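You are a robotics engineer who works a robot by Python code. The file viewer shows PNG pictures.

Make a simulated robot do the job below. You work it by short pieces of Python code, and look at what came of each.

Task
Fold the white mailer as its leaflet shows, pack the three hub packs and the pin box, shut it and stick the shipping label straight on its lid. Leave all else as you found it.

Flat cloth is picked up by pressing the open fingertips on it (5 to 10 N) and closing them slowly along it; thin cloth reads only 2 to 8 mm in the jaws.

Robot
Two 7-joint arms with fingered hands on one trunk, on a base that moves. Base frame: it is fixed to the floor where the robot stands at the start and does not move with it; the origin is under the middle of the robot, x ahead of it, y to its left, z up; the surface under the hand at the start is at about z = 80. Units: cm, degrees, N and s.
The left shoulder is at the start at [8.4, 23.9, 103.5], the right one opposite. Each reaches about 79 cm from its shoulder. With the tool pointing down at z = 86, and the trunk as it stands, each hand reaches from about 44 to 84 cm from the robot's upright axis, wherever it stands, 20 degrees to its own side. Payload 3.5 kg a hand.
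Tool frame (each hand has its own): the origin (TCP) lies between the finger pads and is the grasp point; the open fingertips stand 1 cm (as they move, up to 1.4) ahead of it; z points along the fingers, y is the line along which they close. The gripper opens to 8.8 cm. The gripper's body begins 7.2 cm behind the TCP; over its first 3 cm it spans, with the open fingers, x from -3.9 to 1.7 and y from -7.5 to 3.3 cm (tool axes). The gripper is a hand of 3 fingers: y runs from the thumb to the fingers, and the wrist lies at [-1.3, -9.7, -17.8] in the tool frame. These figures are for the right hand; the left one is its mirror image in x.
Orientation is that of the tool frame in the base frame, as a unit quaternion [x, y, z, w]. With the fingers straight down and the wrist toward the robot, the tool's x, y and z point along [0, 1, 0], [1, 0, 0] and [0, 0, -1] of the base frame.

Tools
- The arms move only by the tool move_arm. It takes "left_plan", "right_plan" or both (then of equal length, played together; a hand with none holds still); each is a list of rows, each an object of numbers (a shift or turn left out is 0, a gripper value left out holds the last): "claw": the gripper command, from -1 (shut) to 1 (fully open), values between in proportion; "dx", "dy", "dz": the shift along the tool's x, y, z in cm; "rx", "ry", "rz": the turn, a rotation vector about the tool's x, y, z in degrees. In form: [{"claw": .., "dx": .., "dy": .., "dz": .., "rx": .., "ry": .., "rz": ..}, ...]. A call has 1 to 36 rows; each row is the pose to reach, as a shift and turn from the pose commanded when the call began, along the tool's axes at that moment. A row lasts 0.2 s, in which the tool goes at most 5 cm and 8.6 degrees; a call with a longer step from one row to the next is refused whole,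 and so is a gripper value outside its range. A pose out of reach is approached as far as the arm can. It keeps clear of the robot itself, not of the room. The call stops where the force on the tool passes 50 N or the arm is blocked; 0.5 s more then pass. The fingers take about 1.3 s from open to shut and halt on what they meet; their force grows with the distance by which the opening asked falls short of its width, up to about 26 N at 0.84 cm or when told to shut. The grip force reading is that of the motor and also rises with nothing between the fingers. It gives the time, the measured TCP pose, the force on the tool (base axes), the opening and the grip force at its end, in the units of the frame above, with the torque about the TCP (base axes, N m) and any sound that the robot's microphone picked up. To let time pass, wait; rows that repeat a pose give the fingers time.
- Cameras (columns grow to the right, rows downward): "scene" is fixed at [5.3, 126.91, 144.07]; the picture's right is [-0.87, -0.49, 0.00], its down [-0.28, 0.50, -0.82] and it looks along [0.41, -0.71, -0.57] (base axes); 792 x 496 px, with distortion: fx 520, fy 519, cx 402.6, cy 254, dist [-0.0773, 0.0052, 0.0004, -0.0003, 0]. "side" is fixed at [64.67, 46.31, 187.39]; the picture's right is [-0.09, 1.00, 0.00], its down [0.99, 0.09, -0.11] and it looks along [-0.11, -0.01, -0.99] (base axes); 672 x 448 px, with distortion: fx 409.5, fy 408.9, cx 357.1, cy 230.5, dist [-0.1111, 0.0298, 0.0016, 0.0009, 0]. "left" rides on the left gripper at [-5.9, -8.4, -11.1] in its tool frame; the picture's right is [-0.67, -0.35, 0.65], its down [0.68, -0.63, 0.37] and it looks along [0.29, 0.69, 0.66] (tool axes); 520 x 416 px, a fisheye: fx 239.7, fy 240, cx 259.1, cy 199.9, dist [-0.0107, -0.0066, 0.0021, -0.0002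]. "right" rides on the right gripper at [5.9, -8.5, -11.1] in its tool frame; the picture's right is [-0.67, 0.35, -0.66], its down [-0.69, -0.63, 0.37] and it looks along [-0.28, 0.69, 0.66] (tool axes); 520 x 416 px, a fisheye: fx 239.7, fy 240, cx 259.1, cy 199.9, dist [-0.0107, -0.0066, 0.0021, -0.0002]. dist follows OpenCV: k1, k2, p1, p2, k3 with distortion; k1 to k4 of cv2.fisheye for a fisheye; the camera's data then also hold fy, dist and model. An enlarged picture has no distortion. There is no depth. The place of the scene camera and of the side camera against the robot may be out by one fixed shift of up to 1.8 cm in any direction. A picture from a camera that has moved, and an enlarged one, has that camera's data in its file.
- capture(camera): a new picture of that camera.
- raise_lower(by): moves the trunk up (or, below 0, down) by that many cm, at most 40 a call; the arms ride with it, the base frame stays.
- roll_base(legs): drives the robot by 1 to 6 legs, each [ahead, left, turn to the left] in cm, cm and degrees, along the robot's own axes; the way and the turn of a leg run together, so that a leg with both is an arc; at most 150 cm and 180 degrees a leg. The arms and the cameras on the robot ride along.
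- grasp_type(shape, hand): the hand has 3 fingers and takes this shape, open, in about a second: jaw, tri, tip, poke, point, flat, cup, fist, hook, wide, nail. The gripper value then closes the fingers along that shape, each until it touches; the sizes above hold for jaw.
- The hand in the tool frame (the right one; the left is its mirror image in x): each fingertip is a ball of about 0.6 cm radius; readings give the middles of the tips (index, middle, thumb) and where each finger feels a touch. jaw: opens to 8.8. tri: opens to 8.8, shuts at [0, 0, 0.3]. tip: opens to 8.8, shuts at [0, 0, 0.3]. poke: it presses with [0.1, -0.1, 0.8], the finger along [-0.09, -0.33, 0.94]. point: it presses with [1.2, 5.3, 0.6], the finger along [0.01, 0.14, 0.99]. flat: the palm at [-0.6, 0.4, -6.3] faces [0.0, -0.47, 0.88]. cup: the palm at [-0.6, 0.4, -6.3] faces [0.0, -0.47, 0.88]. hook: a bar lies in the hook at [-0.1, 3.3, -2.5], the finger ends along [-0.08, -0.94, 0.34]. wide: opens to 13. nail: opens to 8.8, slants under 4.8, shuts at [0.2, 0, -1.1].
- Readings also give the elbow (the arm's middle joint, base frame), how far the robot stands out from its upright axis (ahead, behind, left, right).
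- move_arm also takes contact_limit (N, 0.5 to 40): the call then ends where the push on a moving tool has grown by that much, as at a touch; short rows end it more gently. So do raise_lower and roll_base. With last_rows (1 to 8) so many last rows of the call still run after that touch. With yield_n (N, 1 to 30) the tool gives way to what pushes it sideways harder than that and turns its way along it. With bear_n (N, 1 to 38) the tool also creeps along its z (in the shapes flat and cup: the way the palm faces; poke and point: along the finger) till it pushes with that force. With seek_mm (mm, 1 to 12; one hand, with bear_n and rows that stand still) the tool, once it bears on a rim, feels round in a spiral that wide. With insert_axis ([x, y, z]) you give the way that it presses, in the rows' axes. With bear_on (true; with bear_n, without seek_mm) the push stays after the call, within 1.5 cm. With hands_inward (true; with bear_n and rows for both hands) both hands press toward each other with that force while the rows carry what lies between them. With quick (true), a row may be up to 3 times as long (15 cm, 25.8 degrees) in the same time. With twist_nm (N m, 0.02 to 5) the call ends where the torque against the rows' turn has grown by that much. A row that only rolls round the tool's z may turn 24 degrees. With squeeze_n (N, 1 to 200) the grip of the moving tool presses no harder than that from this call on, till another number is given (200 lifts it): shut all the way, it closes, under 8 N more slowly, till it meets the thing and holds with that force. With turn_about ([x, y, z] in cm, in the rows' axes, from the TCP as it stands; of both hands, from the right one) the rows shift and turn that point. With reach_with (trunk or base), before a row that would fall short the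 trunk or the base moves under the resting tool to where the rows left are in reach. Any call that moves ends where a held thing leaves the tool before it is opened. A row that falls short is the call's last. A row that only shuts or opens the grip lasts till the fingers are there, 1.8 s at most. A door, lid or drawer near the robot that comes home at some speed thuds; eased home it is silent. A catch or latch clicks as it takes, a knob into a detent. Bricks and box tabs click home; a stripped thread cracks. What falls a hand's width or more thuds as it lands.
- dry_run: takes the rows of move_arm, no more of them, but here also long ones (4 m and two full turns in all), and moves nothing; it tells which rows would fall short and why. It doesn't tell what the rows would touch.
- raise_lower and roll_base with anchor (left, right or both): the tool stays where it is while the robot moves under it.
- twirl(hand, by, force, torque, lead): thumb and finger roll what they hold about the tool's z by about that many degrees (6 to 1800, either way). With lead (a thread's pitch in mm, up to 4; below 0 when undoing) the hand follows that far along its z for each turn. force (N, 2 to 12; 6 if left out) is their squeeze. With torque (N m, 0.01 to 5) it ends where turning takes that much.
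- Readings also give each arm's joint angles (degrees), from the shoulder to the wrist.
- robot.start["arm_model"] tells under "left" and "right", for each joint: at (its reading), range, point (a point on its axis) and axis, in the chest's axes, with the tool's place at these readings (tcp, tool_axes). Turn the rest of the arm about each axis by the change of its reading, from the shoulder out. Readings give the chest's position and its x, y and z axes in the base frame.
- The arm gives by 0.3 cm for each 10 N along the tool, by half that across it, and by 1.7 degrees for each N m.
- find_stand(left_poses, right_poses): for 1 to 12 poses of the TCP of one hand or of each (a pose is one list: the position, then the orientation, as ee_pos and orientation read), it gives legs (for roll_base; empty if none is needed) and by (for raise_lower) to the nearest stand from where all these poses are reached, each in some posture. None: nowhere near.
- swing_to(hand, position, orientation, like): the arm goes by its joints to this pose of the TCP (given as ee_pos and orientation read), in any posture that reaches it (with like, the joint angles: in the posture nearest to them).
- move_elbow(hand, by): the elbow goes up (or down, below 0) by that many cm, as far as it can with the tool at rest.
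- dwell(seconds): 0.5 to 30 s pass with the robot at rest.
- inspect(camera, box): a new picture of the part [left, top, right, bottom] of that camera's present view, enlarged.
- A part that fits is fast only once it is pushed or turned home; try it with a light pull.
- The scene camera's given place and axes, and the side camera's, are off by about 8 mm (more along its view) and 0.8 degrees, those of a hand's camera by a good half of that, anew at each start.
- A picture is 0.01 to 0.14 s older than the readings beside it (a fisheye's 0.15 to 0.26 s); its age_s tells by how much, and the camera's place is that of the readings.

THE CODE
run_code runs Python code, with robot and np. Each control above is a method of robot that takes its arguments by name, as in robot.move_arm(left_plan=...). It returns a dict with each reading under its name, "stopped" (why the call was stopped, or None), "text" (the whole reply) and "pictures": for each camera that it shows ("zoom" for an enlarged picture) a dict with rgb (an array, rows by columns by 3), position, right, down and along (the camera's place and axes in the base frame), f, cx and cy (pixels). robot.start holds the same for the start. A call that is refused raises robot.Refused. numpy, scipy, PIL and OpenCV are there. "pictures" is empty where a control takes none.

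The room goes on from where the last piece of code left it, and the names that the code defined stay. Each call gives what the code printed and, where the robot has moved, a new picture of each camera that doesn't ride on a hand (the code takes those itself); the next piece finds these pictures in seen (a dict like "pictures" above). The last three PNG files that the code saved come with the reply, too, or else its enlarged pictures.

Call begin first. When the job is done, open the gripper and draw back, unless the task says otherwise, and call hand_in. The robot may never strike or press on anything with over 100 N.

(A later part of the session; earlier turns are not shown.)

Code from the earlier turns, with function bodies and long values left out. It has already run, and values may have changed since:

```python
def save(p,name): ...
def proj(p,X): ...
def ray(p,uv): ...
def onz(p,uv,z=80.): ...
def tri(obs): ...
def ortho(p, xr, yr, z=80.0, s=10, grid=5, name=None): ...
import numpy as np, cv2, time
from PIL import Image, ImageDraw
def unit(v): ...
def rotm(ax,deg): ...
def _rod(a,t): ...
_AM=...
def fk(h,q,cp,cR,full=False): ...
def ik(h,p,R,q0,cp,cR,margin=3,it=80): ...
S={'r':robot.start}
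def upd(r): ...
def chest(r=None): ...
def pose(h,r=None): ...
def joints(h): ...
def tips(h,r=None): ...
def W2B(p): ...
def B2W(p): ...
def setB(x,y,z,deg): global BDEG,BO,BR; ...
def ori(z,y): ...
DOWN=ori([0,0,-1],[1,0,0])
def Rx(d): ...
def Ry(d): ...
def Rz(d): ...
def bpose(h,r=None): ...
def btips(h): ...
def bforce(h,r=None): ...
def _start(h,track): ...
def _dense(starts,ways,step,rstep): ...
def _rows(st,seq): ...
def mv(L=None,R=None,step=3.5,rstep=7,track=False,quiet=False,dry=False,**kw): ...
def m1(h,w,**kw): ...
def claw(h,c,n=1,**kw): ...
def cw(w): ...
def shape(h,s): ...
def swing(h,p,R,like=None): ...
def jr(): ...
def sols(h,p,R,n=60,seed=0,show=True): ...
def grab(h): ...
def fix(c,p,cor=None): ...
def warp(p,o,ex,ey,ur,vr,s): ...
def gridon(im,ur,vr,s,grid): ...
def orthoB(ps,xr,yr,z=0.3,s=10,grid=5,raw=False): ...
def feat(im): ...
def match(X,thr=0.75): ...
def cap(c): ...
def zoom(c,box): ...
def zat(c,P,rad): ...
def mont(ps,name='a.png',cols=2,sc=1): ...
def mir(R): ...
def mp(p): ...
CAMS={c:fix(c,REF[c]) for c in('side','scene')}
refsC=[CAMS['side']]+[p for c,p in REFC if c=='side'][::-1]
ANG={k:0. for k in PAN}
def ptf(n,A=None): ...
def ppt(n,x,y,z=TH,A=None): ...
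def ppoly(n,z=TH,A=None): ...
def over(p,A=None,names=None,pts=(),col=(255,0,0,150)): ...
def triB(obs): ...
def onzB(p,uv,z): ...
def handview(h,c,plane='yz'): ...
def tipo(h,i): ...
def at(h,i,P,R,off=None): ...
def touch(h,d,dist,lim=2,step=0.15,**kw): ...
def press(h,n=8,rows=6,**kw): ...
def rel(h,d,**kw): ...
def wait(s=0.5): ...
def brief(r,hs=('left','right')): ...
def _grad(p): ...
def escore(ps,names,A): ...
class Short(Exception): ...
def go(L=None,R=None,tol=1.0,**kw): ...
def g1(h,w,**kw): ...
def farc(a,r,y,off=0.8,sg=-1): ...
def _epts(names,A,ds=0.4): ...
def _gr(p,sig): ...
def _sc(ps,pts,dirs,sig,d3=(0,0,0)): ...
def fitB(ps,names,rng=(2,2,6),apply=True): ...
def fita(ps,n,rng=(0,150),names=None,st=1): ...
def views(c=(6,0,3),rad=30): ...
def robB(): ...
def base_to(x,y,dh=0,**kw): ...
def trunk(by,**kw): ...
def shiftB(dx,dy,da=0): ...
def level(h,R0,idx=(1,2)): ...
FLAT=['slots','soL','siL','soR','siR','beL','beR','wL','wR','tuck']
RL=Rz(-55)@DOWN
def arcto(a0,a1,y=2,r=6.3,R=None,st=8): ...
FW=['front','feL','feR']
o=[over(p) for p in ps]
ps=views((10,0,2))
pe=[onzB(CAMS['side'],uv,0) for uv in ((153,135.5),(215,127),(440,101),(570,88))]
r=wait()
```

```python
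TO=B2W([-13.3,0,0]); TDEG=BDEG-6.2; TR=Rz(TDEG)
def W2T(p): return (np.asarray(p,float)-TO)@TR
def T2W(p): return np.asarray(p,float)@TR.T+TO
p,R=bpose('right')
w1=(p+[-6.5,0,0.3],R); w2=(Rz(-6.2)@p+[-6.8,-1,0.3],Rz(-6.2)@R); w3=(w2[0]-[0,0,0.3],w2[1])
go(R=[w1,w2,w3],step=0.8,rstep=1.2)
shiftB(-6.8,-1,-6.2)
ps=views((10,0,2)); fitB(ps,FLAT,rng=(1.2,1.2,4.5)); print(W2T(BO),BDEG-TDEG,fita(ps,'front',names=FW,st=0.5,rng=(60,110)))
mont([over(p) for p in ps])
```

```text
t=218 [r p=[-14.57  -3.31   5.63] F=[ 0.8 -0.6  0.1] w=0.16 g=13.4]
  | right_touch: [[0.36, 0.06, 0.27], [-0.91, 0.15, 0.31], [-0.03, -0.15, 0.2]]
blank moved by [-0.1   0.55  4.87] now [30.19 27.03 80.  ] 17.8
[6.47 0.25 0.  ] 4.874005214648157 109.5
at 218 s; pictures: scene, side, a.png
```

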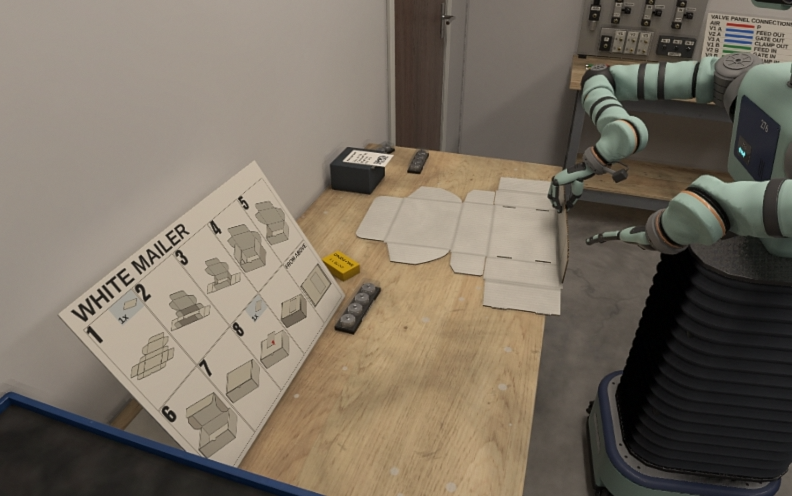

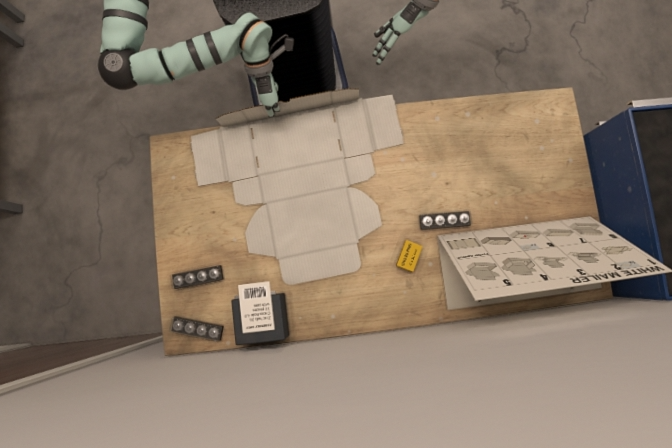

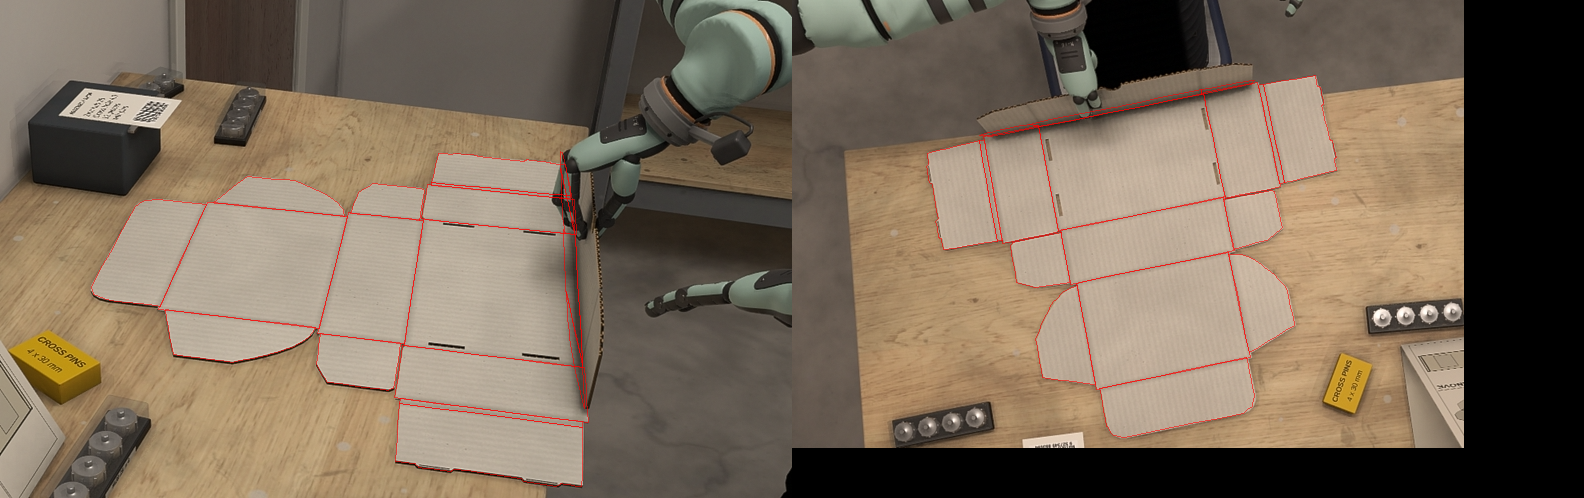

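```python
lib=r'''
def chest_at(x,y,dh,dz=0):
    cp,cR=chest(); X,Y,hd=S['r']['robot x, y, heading']; M=Rz(BDEG+dh-hd); w=B2W([x,y,0])
    return M@(cp-[X,Y,0])+[w[0],w[1],dz],M@cR
def chk(h,path,ch=None,q0=None,show=True):
    cp,cR=ch or chest(); q=joints(h) if q0 is None else np.array(q0,float); m=_AM[h]; out=[]
    for w in path:
        q,e=ik(h,B2W(w[0]),BR@w[1],q,cp,cR,it=200); pts=fk(h,q,cp,cR,True)[2]; mg=np.minimum(q-m['rng'][:,0],m['rng'][:,1]-q).min()
        out.append((e,mg,q))
        if show: print('  e=%.1f mg=%.0f'%(e,mg),q.round(0),'elbow',W2B(pts[3]).round(0),'wrist',W2B(pts[5]).round(0))
    return out
'''
open('lib11.py','w').write(lib); exec(lib)
ANG['front']=90
def RLf(yaw,pitch): return Rz(yaw)@Ry(pitch)@DOWN
pathL=[at('left',1,[17.5,26,1.2],RLf(-92,-18)),at('left',1,[17.5,8.5,1.2],RLf(-92,-18)),at('left',1,farc(45,9,8,sg=1),RLf(-100,-14)),at('left',1,farc(90,7,7,sg=1),RLf(-112,-8)),at('left',1,farc(128,7,7,sg=1),RLf(-115,0))]
pathR=[([-7.6,-3,5.6],DOWN),([-7,-3,15],DOWN),at('right',0,[2.5,-1,1],Rz(25)@DOWN,off=[1.1,5.3,0])]
print(robB())
for st in((-41,0,0),(-43,2,-12),(-44,6,-20)):
    ch=chest_at(*st); print(st,W2B(ch[0])); chk('left',pathL,ch,q0=[80,50,-70,80,90,-70,0]); chk('right',pathR,ch)
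jr()
```

```text
[-52.01   0.47   1.3 ]
(-41, 0, 0) [-38.46   0.6   31.74]
  e=1.8 mg=3 [  69.   39.  -47.    7.  161. -118.  -80.] elbow [-7. 35. 22.] wrist [17. 48. 11.]
  e=2.0 mg=3 [  74.   22.  -39.    5.  147. -107.  -77.] elbow [-5. 27. 21.] wrist [21. 32. 10.]
  e=3.6 mg=3 [  80.   22.  -20.    5.  130. -122.  -67.] elbow [-3. 26. 25.] wrist [23. 30. 16.]
  e=5.9 mg=3 [  83.   18.   -5.    5.  118. -140.  -59.] elbow [-3. 24. 26.] wrist [24. 26. 18.]
  e=9.3 mg=3 [  84.   15.    0.    5.  111. -147.  -53.] elbow [-3. 23. 27.] wrist [24. 23. 18.]
  e=0.2 mg=3 [  77.   34.  -81.  139.   90. -142.  169.] elbow [ -5. -30.  23.] wrist [-17.  -4.  23.]
  e=0.5 mg=3 [ 101.   39.  -77.  141.  109. -131.  169.] elbow [ -3. -29.  36.] wrist [-16.  -4.  33.]
  e=0.0 mg=13 [ 62.  46. -73. 131.  55. -96. 102.] elbow [-10. -38.  19.] wrist [-10.  -9.  19.]
(-43, 2, -12) [-40.39   2.06  31.74]
  e=0.0 mg=3 [  52.   54.  -35.   26.  161. -113.  -76.] elbow [-7. 40. 20.] wrist [19. 49. 11.]
  e=0.0 mg=20 [ 48.  52. -39.  60. 144. -79. -66.] elbow [-8. 39. 18.] wrist [19. 31. 11.]
  e=0.0 mg=19 [ 52.  58. -42.  70. 145. -85. -58.] elbow [-7. 41. 21.] wrist [19. 30. 17.]
  e=0.0 mg=20 [ 55.  61. -45.  82. 144. -90. -53.] elbow [-7. 42. 23.] wrist [16. 26. 21.]
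  e=0.0 mg=28 [ 54.  67. -47.  97. 136. -87. -46.] elbow [-8. 44. 25.] wrist [12. 24. 22.]
  e=0.0 mg=14 [  83.   29.  -82.  130.   78. -122.  146.] elbow [-12. -32.  25.] wrist [-17.  -4.  23.]
  e=0.0 mg=12 [  95.   33.  -72.  132.   98. -126.  148.] elbow [-11. -32.  33.] wrist [-17.  -4.  33.]
  e=0.0 mg=25 [ 66.  36. -72. 119.  57. -86.  85.] elbow [-17. -37.  19.] wrist [-10.  -9.  19.]
(-44, 6, -20) [-41.41   5.7   31.74]
  e=0.0 mg=3 [ 35.  64. -27.  47. 161. -99. -75.] elbow [-9. 46. 20.] wrist [19. 49. 11.]
  e=0.0 mg=22 [ 40.  58. -35.  69. 142. -72. -64.] elbow [-7. 42. 18.] wrist [19. 31. 11.]
  e=0.0 mg=20 [ 44.  64. -37.  77. 144. -78. -57.] elbow [-6. 44. 21.] wrist [19. 30. 17.]
  e=0.0 mg=21 [ 47.  68. -40.  88. 143. -84. -52.] elbow [-6. 44. 23.] wrist [16. 26. 21.]
  e=0.0 mg=30 [ 47.  73. -43. 101. 134. -80. -44.] elbow [-6. 46. 25.] wrist [12. 24. 22.]
  e=0.0 mg=17 [  81.   30.  -79.  127.   71. -112.  129.] elbow [-19. -33.  24.] wrist [-17.  -4.  23.]
  e=0.0 mg=15 [  93.   33.  -70.  129.   91. -117.  131.] elbow [-17. -33.  31.] wrist [-17.  -4.  33.]
  e=0.0 mg=32 [ 68.  33. -71. 112.  59. -78.  72.] elbow [-22. -35.  19.] wrist [-10.  -9.  19.]
left [ 33.2 113.9 -37.3 134.2 125.6 -34.4 -19.9] elbow [-43.24  53.02  42.33]
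right [  81.2   41.   -78.4  123.7   79.5 -118.3  145. ] elbow [-14.82 -31.74  26.43]
at 218 s; pictures: none, as the robot has not moved
```

```python
claw('right',cw(4)); rel('right',[0,0,9],quiet=True); rel('left',[0,4,6],quiet=True)
base_to(-44,3,-15)
print(bpose('left')[0],bpose('right')[0])
R1=RLf(-92,-18)
go(L=[at('left',1,[5,24,18],RLf(-80,-5)),at('left',1,[17.5,20,10],R1)],R=[([-7.6,-3,14],DOWN)]); jr()
ps=views((10,0,2)); fitB(ps,FLAT,rng=(.8,.8,1.5)); print(fita(ps,'front',names=FW,st=0.5,rng=(75,100)))
mont([over(p) for p in ps])
```

```text
robot at [-44.63   3.68 -14.5 ]
[-0.06 25.94 18.34] [ -2.39 -12.56  14.69]
t=227 [l p=[ 5.02 31.69 13.85] F=[0.4 0.2 0. ] w=8.06 g=0.1] [r p=[-7.74 -2.89 13.93] F=[0.  0.  0.1] w=3.94 g=0.2]
  | left hand out of reach, approached as far as the arm can: row 6 (row 6: joint 3, 5 at its end (1 is at the shoulder); short by 2.7 cm and 3.0 degrees)
Traceback (most recent call last):
  File "code36", line 6, in <module>
    go(L=[at('left',1,[5,24,18],RLf(-80,-5)),at('left',1,[17.5,20,10],R1)],R=[([-7.6,-3,14],DOWN)]); jr()
    ~~^^^^^^^^^^^^^^^^^^^^^^^^^^^^^^^^^^^^^^^^^^^^^^^^^^^^^^^^^^^^^^^^^^^^^^^^^^^^^^^^^^^^^^^^^^^^^
Short: left hand fell short: at [ 5.02 31.69 13.85], wanted [16.8  27.99  5.71]
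at 227 s; pictures: scene, side
```

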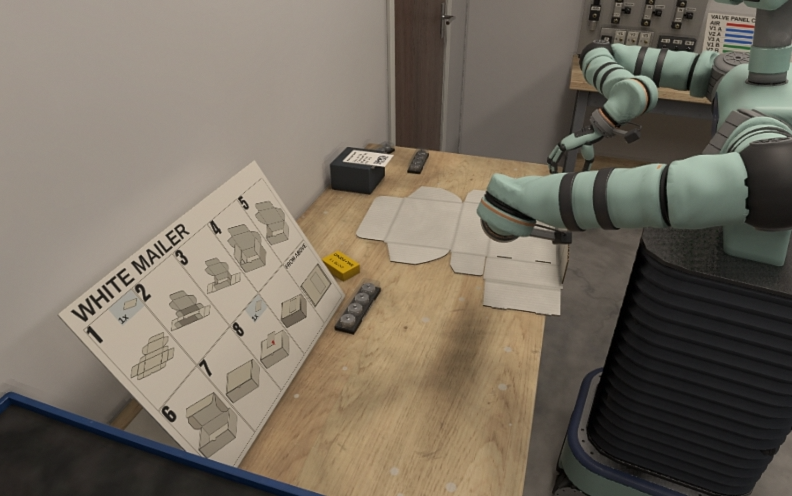

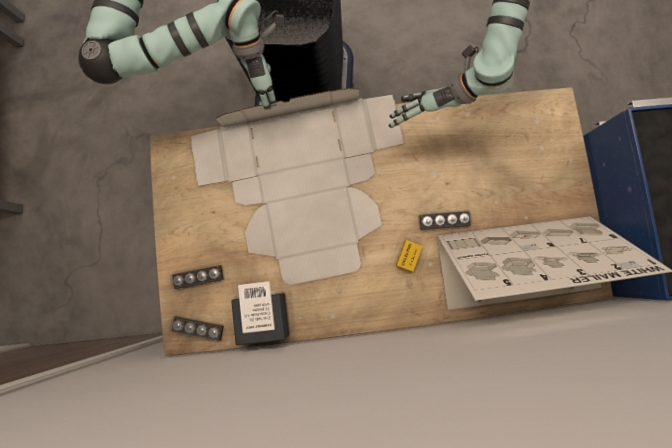

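```python
jr()
pathL=[at('left',1,[10,20,18],RLf(-92,-10)),at('left',1,[17.5,20,8],R1),at('left',1,[17.5,20,1.2],R1),at('left',1,[17.5,8.5,1.2],R1),at('left',1,farc(45,9,8,sg=1),RLf(-100,-14)),at('left',1,farc(90,7,7,sg=1),RLf(-112,-8)),at('left',1,farc(128,7,7,sg=1),RLf(-115,0))]
def fam(h,path,n=60,top=4):
    res=[]
    for mg,q,el in sols(h,*path[0],n=n,show=False):
        o=chk(h,path,q0=q,show=False); res.append((max(x[0] for x in o),min(x[1] for x in o),q,el))
    res.sort(key=lambda t:(t[0]>0.2,-t[1]))
    for e,mg,q,el in res[:top]: print('  e=%.1f mg=%.0f'%(e,mg),q.round(0),el.round(0))
    return [r[2] for r in res]
qs=fam('left',pathL,top=8); chk('left',pathL,q0=qs[0]);
```

```text
left [ 119.6  112.8 -128.8  106.4  164.5  -61.2  -66.4] elbow [-21.41  51.77  40.4 ]
right [  94.9   32.1  -73.7  131.2   93.7 -121.4  143. ] elbow [-13.84 -32.74  32.22]
  e=0.0 mg=44 [ 57.  98. -57.  93. -53.  76.  75.] [-16.  50.  36.]
  e=0.0 mg=43 [ 27.  74.  -1.  91. -95. 103.  84.] [-16.  50.  24.]
  e=0.0 mg=17 [  31.   55.   17.   91.  147. -132.   -9.] [-14.  45.  17.]
  e=0.0 mg=7 [ 30.  86. -16.  91. 157. -89. -45.] [-16.  51.  29.]
  e=0.0 mg=3 [ 127.   94. -143.   92.  -29.   68.   59.] [-14.  47.  44.]
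  e=0.0 mg=3 [ 119.   24.  132.   92.  -40. -140. -106.] [-2. 18. 42.]
  e=0.0 mg=3 [  34.   46.   25.   92. -154.  152.   59.] [-12.  41.  14.]
  e=0.0 mg=3 [113.  19. 124.  93.  22. 161. -51.] [-1. 16. 39.]
  e=0.0 mg=49 [ 57.  98. -57.  93. -53.  76.  75.] elbow [-16.  50.  36.] wrist [11. 41. 31.]
  e=0.0 mg=56 [ 57.  73. -61.  58. -54.  86.  54.] elbow [-9. 45. 27.] wrist [19. 43. 18.]
  e=0.0 mg=44 [ 54.  64. -63.  46. -55.  88.  45.] elbow [-8. 42. 23.] wrist [19. 43. 11.]
  e=0.0 mg=58 [ 57.  60. -63.  60. -55.  69.  65.] elbow [-6. 40. 22.] wrist [19. 31. 11.]
  e=0.0 mg=68 [ 63.  66. -66.  70. -60.  73.  69.] elbow [-6. 41. 26.] wrist [19. 30. 17.]
  e=0.0 mg=62 [ 68.  70. -70.  82. -67.  77.  70.] elbow [-6. 42. 29.] wrist [16. 26. 21.]
  e=0.0 mg=48 [ 71.  75. -73.  96. -74.  71.  82.] elbow [-7. 44. 31.] wrist [12. 24. 22.]
at 227 s; pictures: none, as the robot has not moved
```

```python
p,R=bpose('left'); go(L=([-2,32,28],RLf(-70,0)),tol=3)
swing('left',[-2,32,28],RLf(-85,-5),like=[57,98,-57,93,-53,76,75]); jr()
go(L=[at('left',1,[10,20,18],RLf(-92,-10)),at('left',1,[17.5,20,8],R1)]); jr()
ps=views((10,0,2)); fitB(ps,FLAT,rng=(.8,.8,1.5)); print(fita(ps,'front',names=FW,st=0.5,rng=(75,100)))
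mont([over(p) for p in ps])
```

```text
t=228 [l p=[-1.84 32.05 27.94] F=[ 0.5  1.3 -0.2] w=8.06 g=0.1]
t=232 [l p=[-1.99 31.97 27.97] F=[-0.5  1.  -0.1] w=8.06 g=0.1]
left [ 83.2 128.7 -69.3 115.2 -51.5  85.   86.5] elbow [-29.34  52.09  44.01]
right [  95.1   32.1  -73.5  131.2   94.  -121.5  143.1] elbow [-13.59 -32.57  32.16]
t=234 [l p=[16.83 28.11  3.72] F=[ 0.3  0.4 -0.9] w=8.06 g=0.0]
left [ 65.3  75.8 -79.4  59.9 -41.   82.   49.6] elbow [-7.87 44.49 29.71]
right [  94.5   32.   -73.9  131.2   93.3 -121.4  143.1] elbow [-13.66 -32.67  32.01]
blank moved by [-0.04  0.02 -0.03] now [30.14 27.04 80.  ] 17.77
90.0
at 234 s; pictures: scene, side, a.png
```

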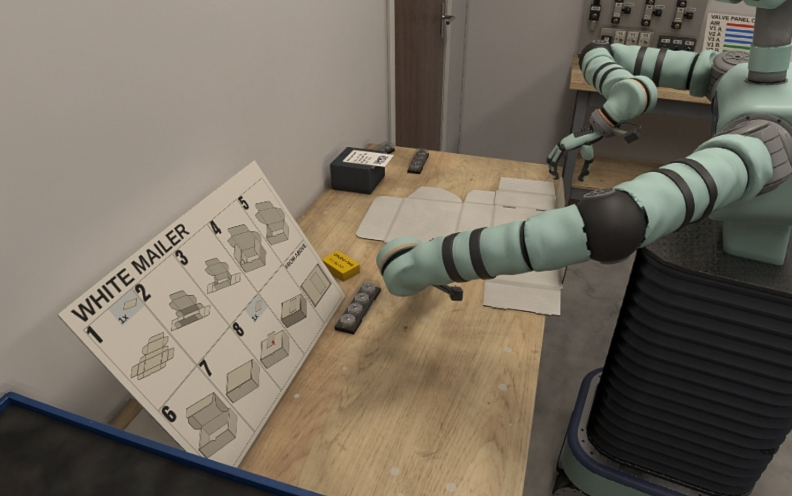

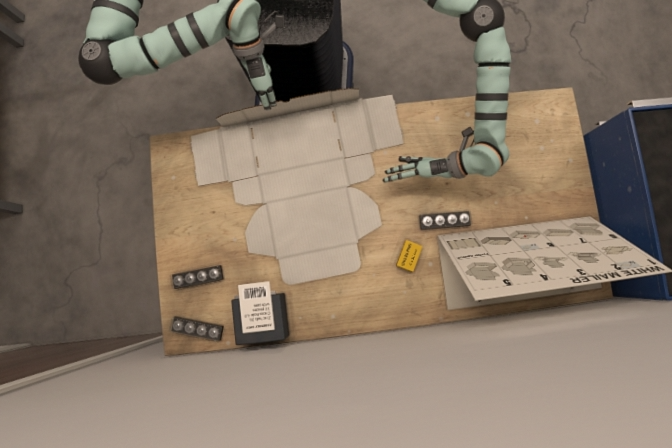

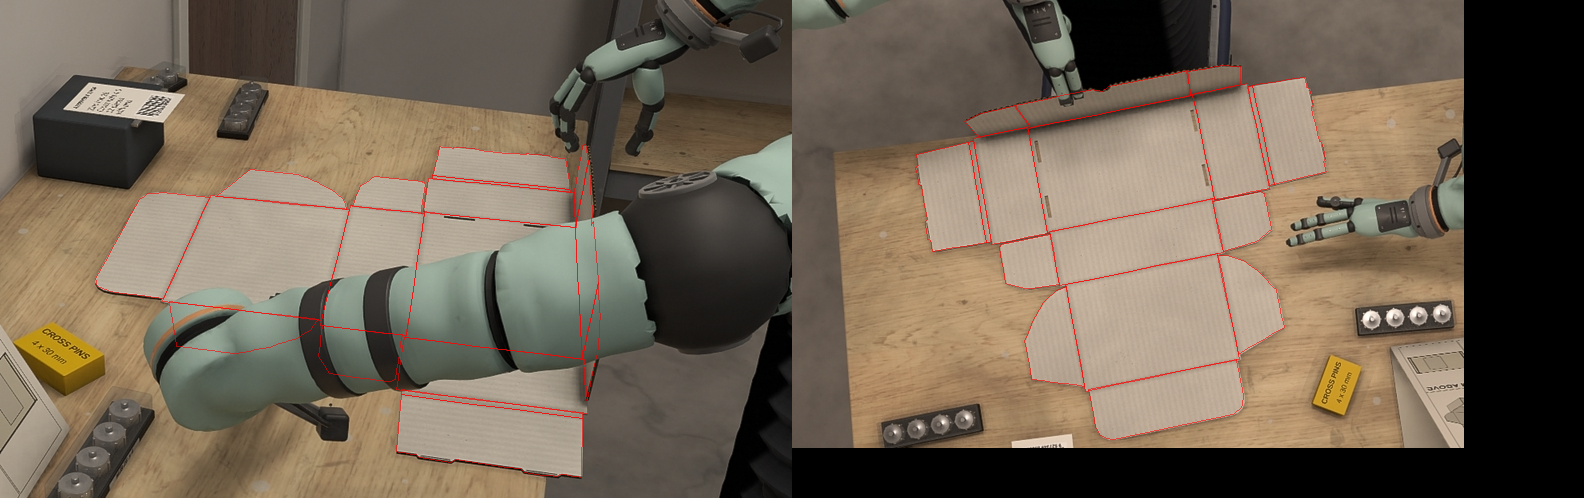

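```python
go(L=at('left',1,[17.5,21,1.0],R1),R=([-7.6,-2.6,5.6],DOWN),step=1.5,contact_limit=5)
claw('right',-1,squeeze_n=16); brief(wait(),['right'])
P0,R0=bpose('right')
def ramp(a,piv=(34,0,0)):
    M=Ry(a); piv=np.array(piv,float); return (piv+M@(P0-piv),M@R0)
go(R=[ramp(a) for a in(4,8,12,15)],step=1.2); wait(1); print(bforce('right'))
mont([cap('left'),zoom('left',[130,80,390,290]),zat('side',[10,10,2],22),cap('right')])
```

```text
t=238 [l p=[16.92 28.96 -3.35] F=[-0.   0.6 -0.3] w=8.06 g=0.0] [r p=[-7.68 -2.76  5.44] F=[-0.1 -0.7  0.4] w=3.94 g=0.2]
t=241 [r p=[-7.48 -2.54  5.49] F=[ 1.  -0.   0.5] w=0.01 g=15.6]
  | right_touch: [[0.49, -0.08, 0.19], [-0.83, -0.08, 0.5], [0.03, -0.39, 0.21]]
t=244 [r p=[-4.88 -2.64 16.21] F=[-0.3 -0.4 -0.3] w=0.01 g=16.4]
  | right_touch: [[0.56, -0.06, 0.16], [-1.04, -0.06, 0.42], [0.01, -0.45, 0.19]]
[-0.16  0.47 -1.7 ]
at 245 s; pictures: scene, side, a.png
```

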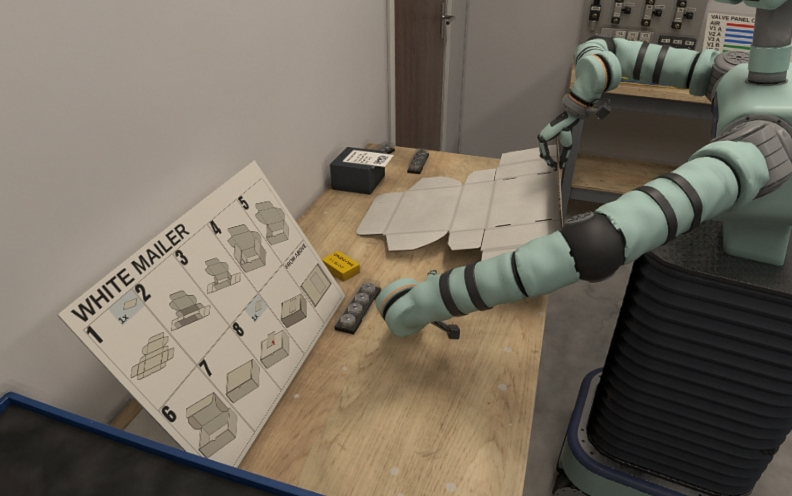

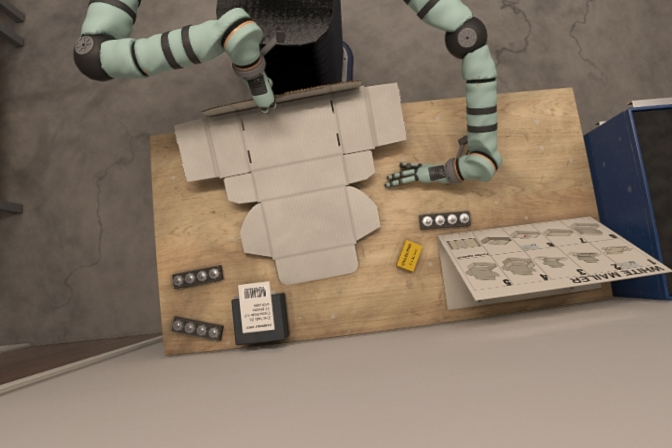

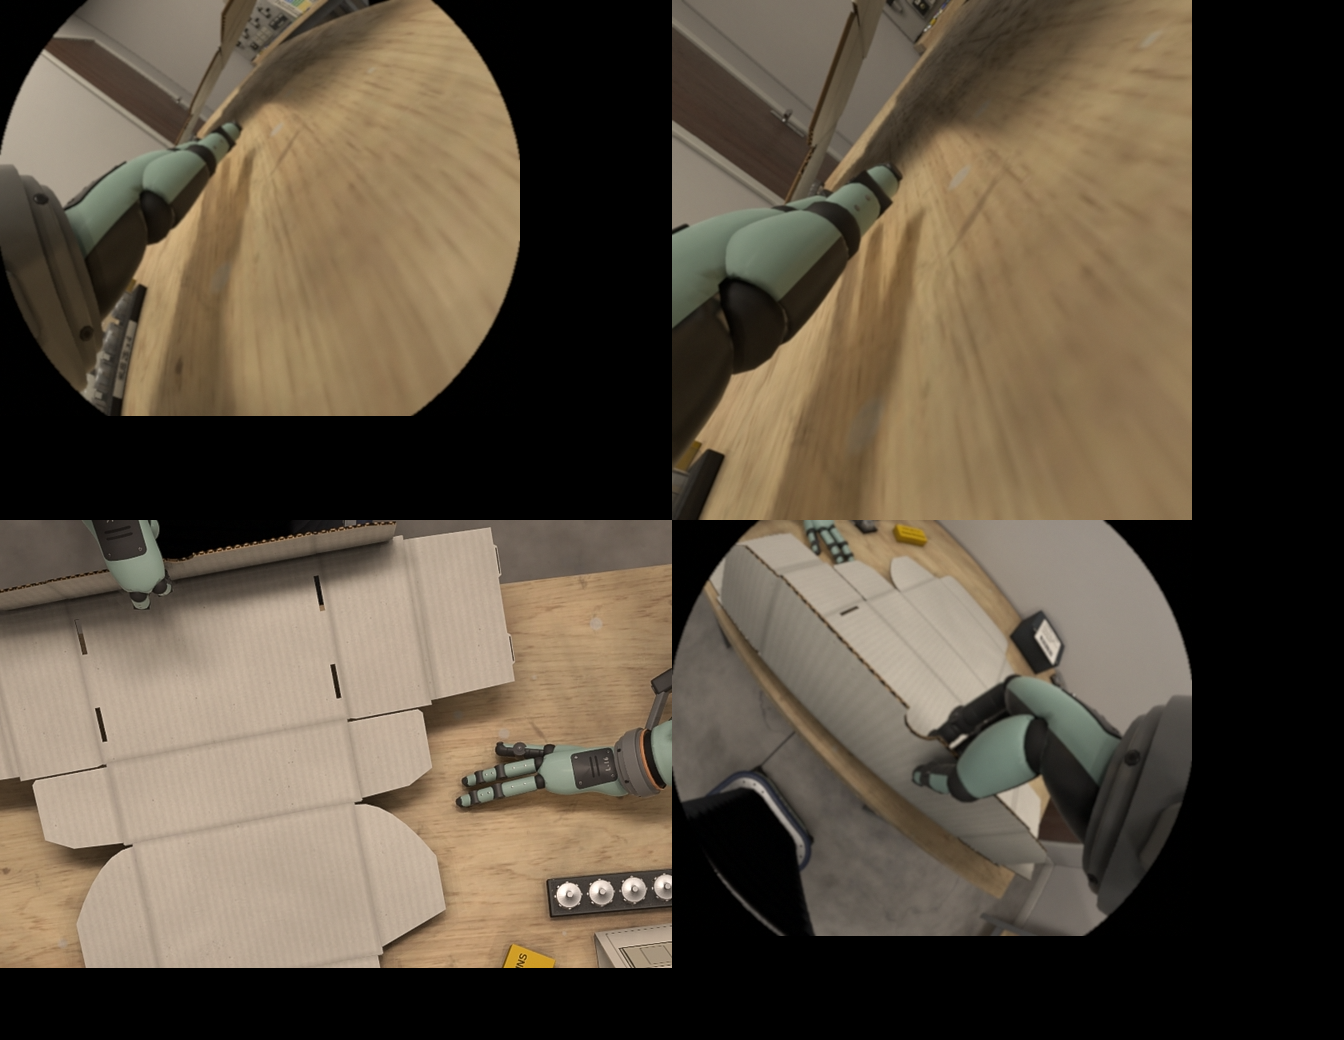

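```python
print(btips('left'))
go(L=at('left',1,[17.0,8.3,0.9],R1),step=1,contact_limit=4); print(btips('left'))
a=[zat('side',[10,10,2],22),zat('scene',[12,5,3],20)]
go(R=[ramp(a_) for a_ in(12,8,4,2)],step=1.0); wait(1); print(bforce('right'),bforce('left'))
mont(a+[zat('side',[10,10,2],22),zat('scene',[12,5,3],20)],sc=0.85)
```

```text
[[15.74 21.96  1.23]
 [17.62 21.    0.99]
 [13.4  25.88  1.81]]
t=250 [l p=[16.24 16.33 -3.38] F=[0.4 1.1 0. ] w=8.06 g=0.0]
  | right_touch: [[0.59, -0.18, 0.18], [-1.01, -0.1, 0.35], [0.04, -0.46, 0.23]]
[[15.06  9.27  1.11]
 [16.95  8.31  0.86]
 [12.73 13.18  1.75]]
t=253 [r p=[-7.45 -2.59  6.94] F=[-1.  -0.8  0.3] w=0.01 g=16.3]
  | right_touch: [[0.45, -0.03, 0.22], [-0.95, -0.11, 0.39], [0.03, -0.34, 0.2]]
[-0.97 -0.74  0.4 ] [ 0.41 -0.03 -2.  ]
at 254 s; pictures: scene, side, a.png
```

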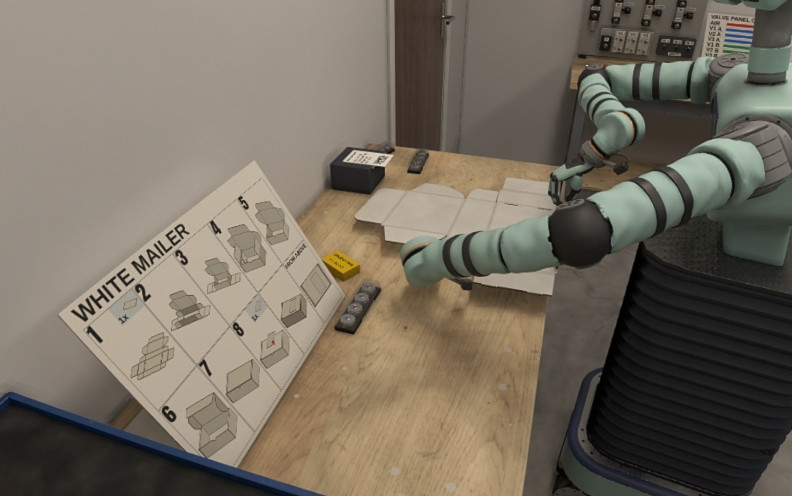

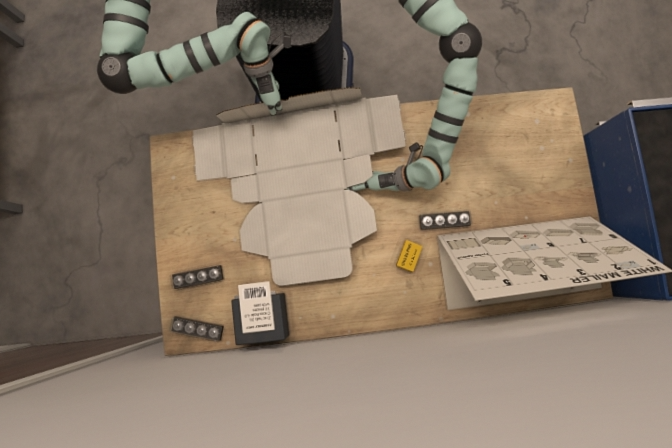

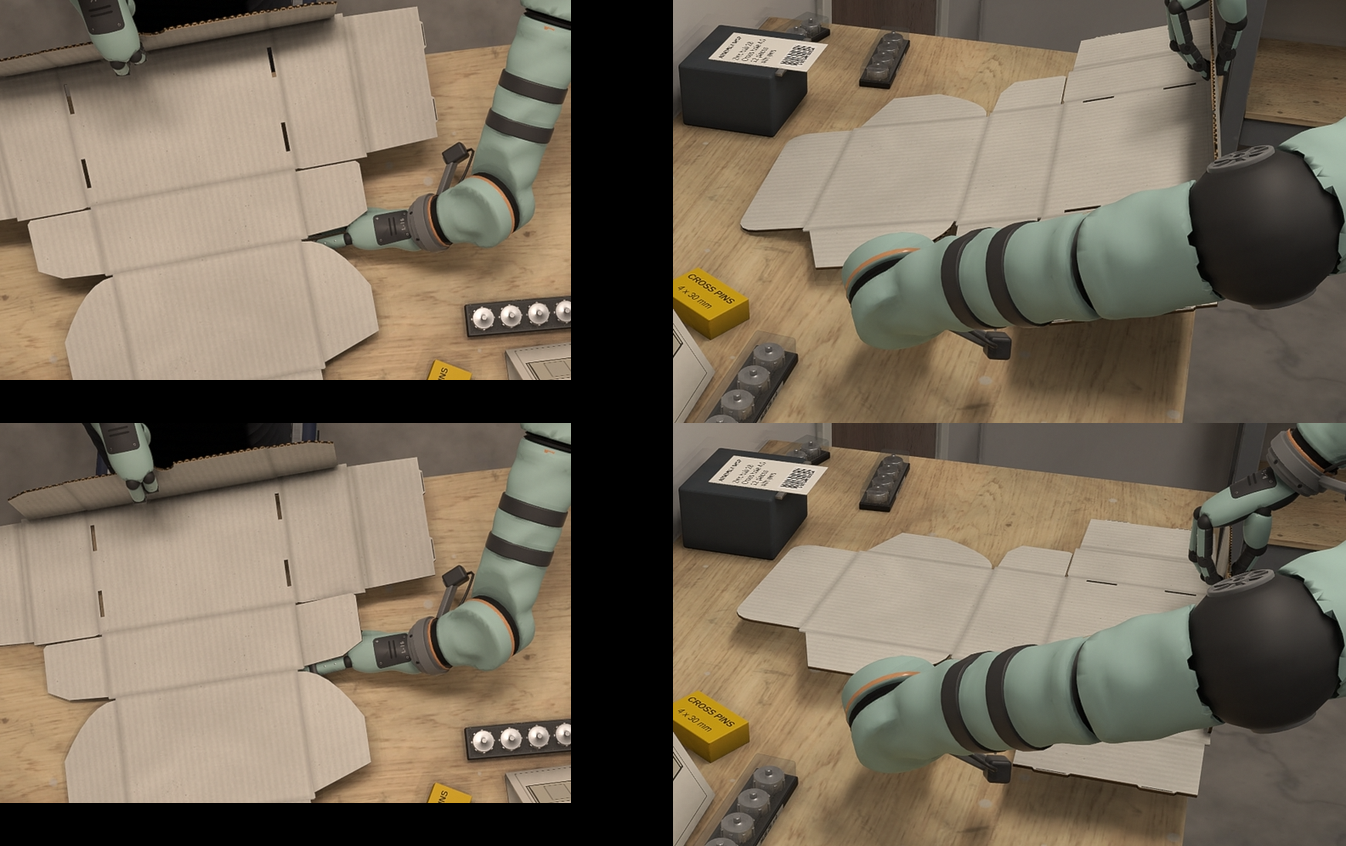

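```python
go(R=[ramp(0.6)],step=0.5); claw('right',cw(4)); rel('right',[0,0,7],quiet=True)
shape('right','point'); print(S['r']['right_fingertips'])
RP=Rz(25)@DOWN
go(R=[at('right',0,[2.3,0,12],RP),at('right',0,[2.3,0,4.5],RP)])
a=[zat('side',[10,0,2],26),zat('scene',[12,0,3],22)]
r=touch('right',[0,0,-1],4,lim=9,step=0.3); print(btips('right')[0]); press('right',16)
b=[zat('side',[10,0,2],26),zat('scene',[12,0,3],22)]
fitB(b[:1],['slots','soL','siL','soR','siR'],rng=(1.6,1.6,6))
print(fita(b,'back',names=['back','lid','tuck','wR','beR'],rng=(0,40)))
mont(a+[over(p) for p in b],sc=0.85)
```

```text
t=254 [r p=[-7.43 -2.34  5.99] F=[-0.1  0.6 -0.3] w=0.01 g=16.5]
  | right_touch: [[0.45, -0.01, 0.19], [-0.84, -0.12, 0.44], [-0.06, -0.25, 0.23]]
[[1.23, 5.5, -0.08], [-0.75, -0.69, -4.6], [1.66, 3.51, -2.02]]
t=260 [r p=[-2.16 -3.28  4.33] F=[-0.5 -0.5  0.4] w=0.00 g=0.0]
t=264 STOP: stopped in row 14 (right hand): the force on the tool changed by as much as was asked; the commanded pose now  [r p=[-2.14 -3.28  1.08] F=[-0.3 -0.7  6.9] w=0.00 g=0.1]
  | left_touch: [[-1.09, 6.13, -5.02], -, -] | right_touch: [[1.09, 5.58, 0.42], -, -]
[2.16 0.   1.14]
t=266 [r p=[-2.06 -3.31  0.61] F=[-0.8 -2.2 11.7] w=0.00 g=0.0]
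  | left_touch: [[-1.28, 7.42, -3.37], [1.19, 7.49, -4.01], -] | right_touch: [[1.31, 5.57, 0.35], -, -]
blank moved by [ 0.43 -0.23 -5.08] now [30.62 26.95 80.  ] 12.69
15.0
at 266 s; pictures: scene, side, a.png
```

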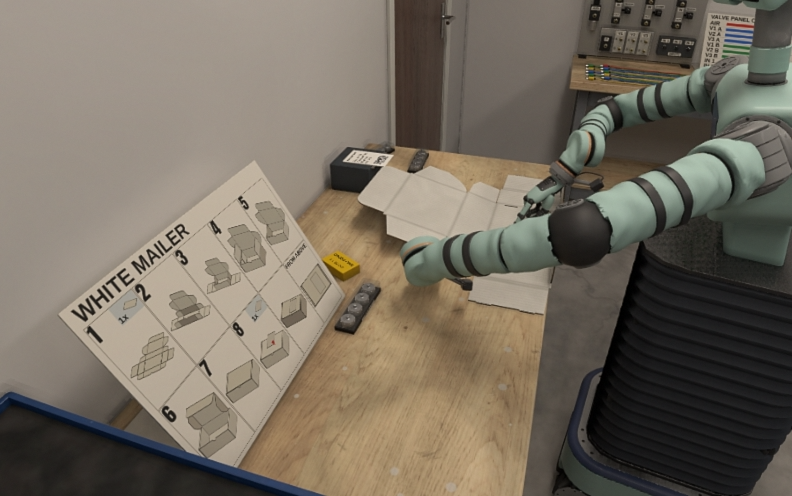

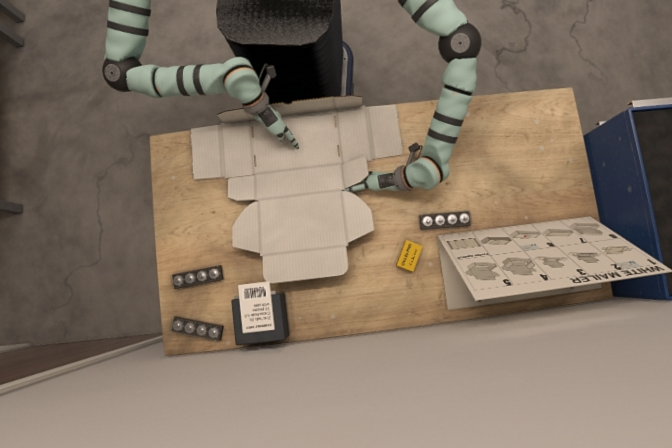

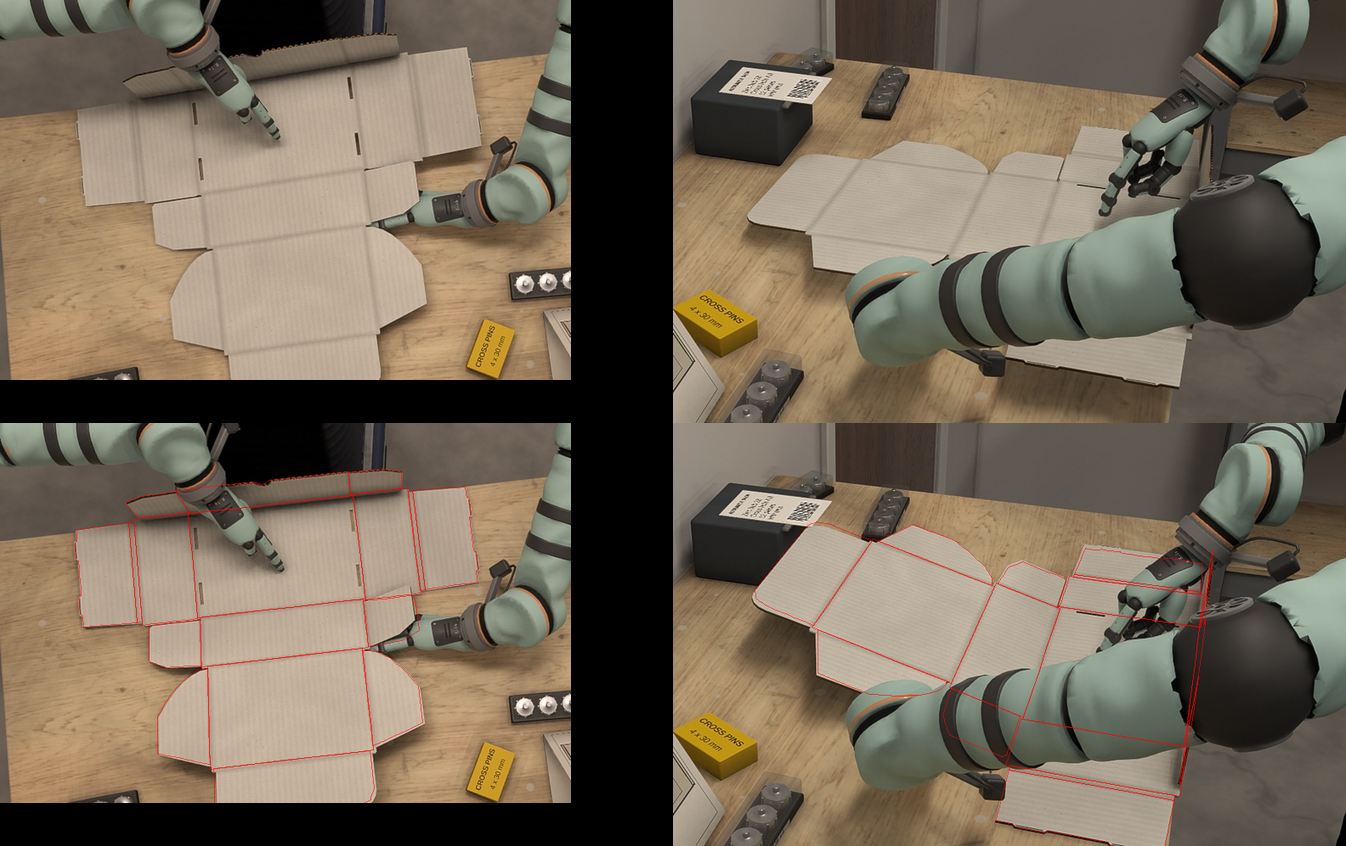

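```python
print(btips('left'),btips('right')[0]); jr()
def backpose(a,y=7.5,r=6.3):
    yaw=np.interp(a,[0,30,90,130],[-87,-95,-118,-120]); pit=np.interp(a,[0,30,90,130],[-18,-18,-10,0]); R=RLf(yaw,pit)
    p,_=at('left',0,farc(a,r,y,off=0.75,sg=1),R); t=np.array(S['r']['left_fingertips'])[:2]@R.T+p
    n=np.array([np.sin(np.radians(a)),0,-np.cos(np.radians(a))]); d=(t-[7.65,0,0.15])@n
    return (p+n*max(0,0.75-d.min()),R)
path=[backpose(a,y=np.interp(a,[15,45],[10.3,7.5])) for a in (18,24,30,38,46,54,62,70,78)]
chk('left',path[::4]+[backpose(100),backpose(128)])
go(L=path[:5],step=0.7,rstep=3); wait(); print(bforce('left'),bforce('right'))
a=[zat('side',[6,0,2],26),zat('scene',[8,0,8],22)]
BW=['back','lid','tuck','wR','wL','beR']
print(fita(a,'back',names=BW,rng=(20,80)))
mont([over(p) for p in a])
```

```text
[[13.65 10.67  0.71]
 [15.68  9.92  0.66]
 [11.05 14.39  1.6 ]] [1.82 0.34 0.73]
left [ 65.4  63.6 -81.8  64.8 -36.7  60.7  60.2] elbow [-9.3  39.72 25.06]
right [ 65.4  32.3 -70.3 115.5  54.5 -84.8  81.8] elbow [-16.67 -37.58  17.46]
  e=0.0 mg=53 [ 68.  59. -83.  55. -39.  71.  54.] elbow [-8. 37. 25.] wrist [17. 32. 11.]
  e=0.0 mg=53 [ 75.  56. -86.  55. -45.  79.  53.] elbow [-6. 35. 27.] wrist [19. 28. 15.]
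  e=0.0 mg=54 [ 81.  56. -90.  56. -53.  88.  47.] elbow [-5. 34. 29.] wrist [20. 26. 18.]
  e=0.0 mg=55 [ 84.  59. -92.  65. -56.  85.  50.] elbow [-5. 35. 31.] wrist [19. 24. 20.]
  e=0.0 mg=52 [ 87.  64. -95.  79. -61.  76.  61.] elbow [-6. 37. 33.] wrist [15. 22. 21.]
t=268 [l p=[14.91 14.45  0.13] F=[ 3.5  3.  -2.9] w=0.00 g=0.1]
  | left_touch: [[-1.46, 6.19, -5.54], -, [-4.06, 5.2, -3.98]] | right_touch: [[1.39, 5.6, 0.44], -, -]
[ 3.34  3.45 -2.1 ] [-1.81 -6.67 16.1 ]
71.0
at 269 s; pictures: scene, side, a.png
```

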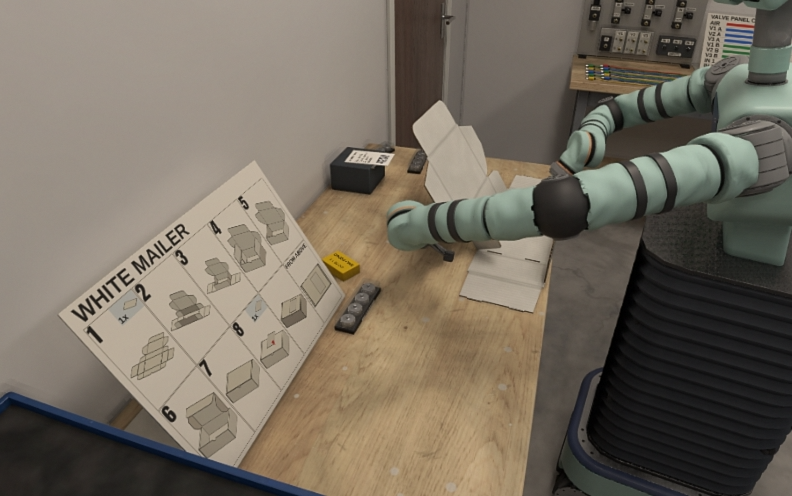

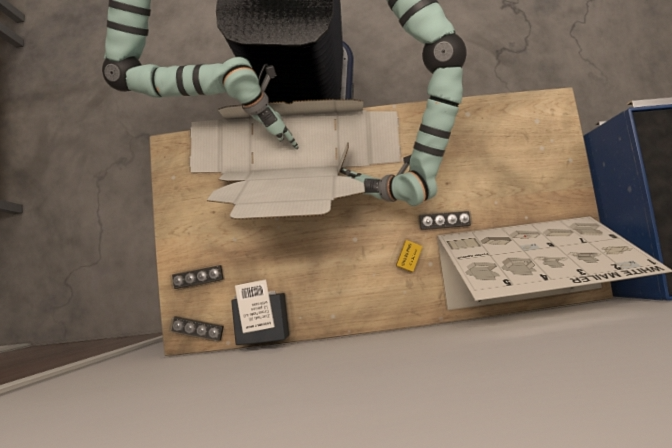

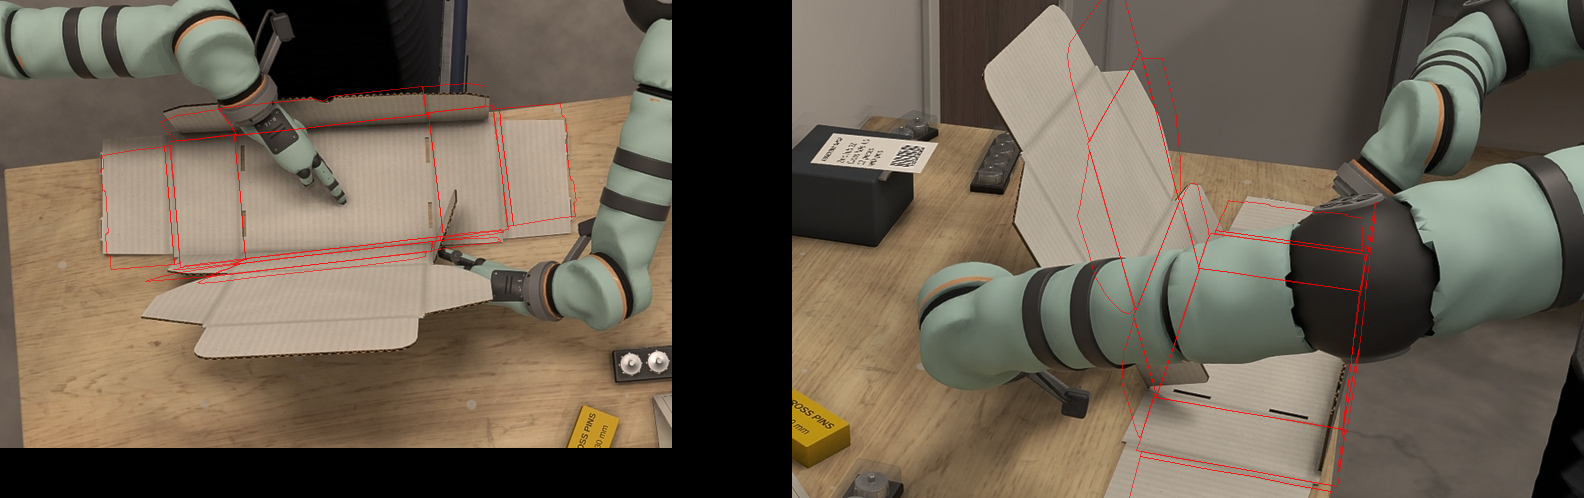

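```python
fitB(a[:1],['slots','soL','siL','soR','siR'],rng=(1.6,1.6,7.5))
print(fita(a,'back',names=['back','lid','tuck','wR','beR'],rng=(35,75)),fita(a,'beL',rng=(0,120)))
z=zoom('side',[200,250,320,360]); z2=zoom('scene',[325,135,410,200])
mont([over(a[0]),over(a[1]),orthoB(refsC,(30,56),(-24,4),z=7.3,s=18),orthoB(z,(30,56),(-24,4),z=7.3,s=18)])
Image.fromarray(z2['rgb']).save('b.png')
```

```text
blank moved by [-0.07 -0.33 -4.07] now [30.62 26.62 80.  ] 8.62
57.0 66.0
at 269 s; pictures: a.png, b.png
```

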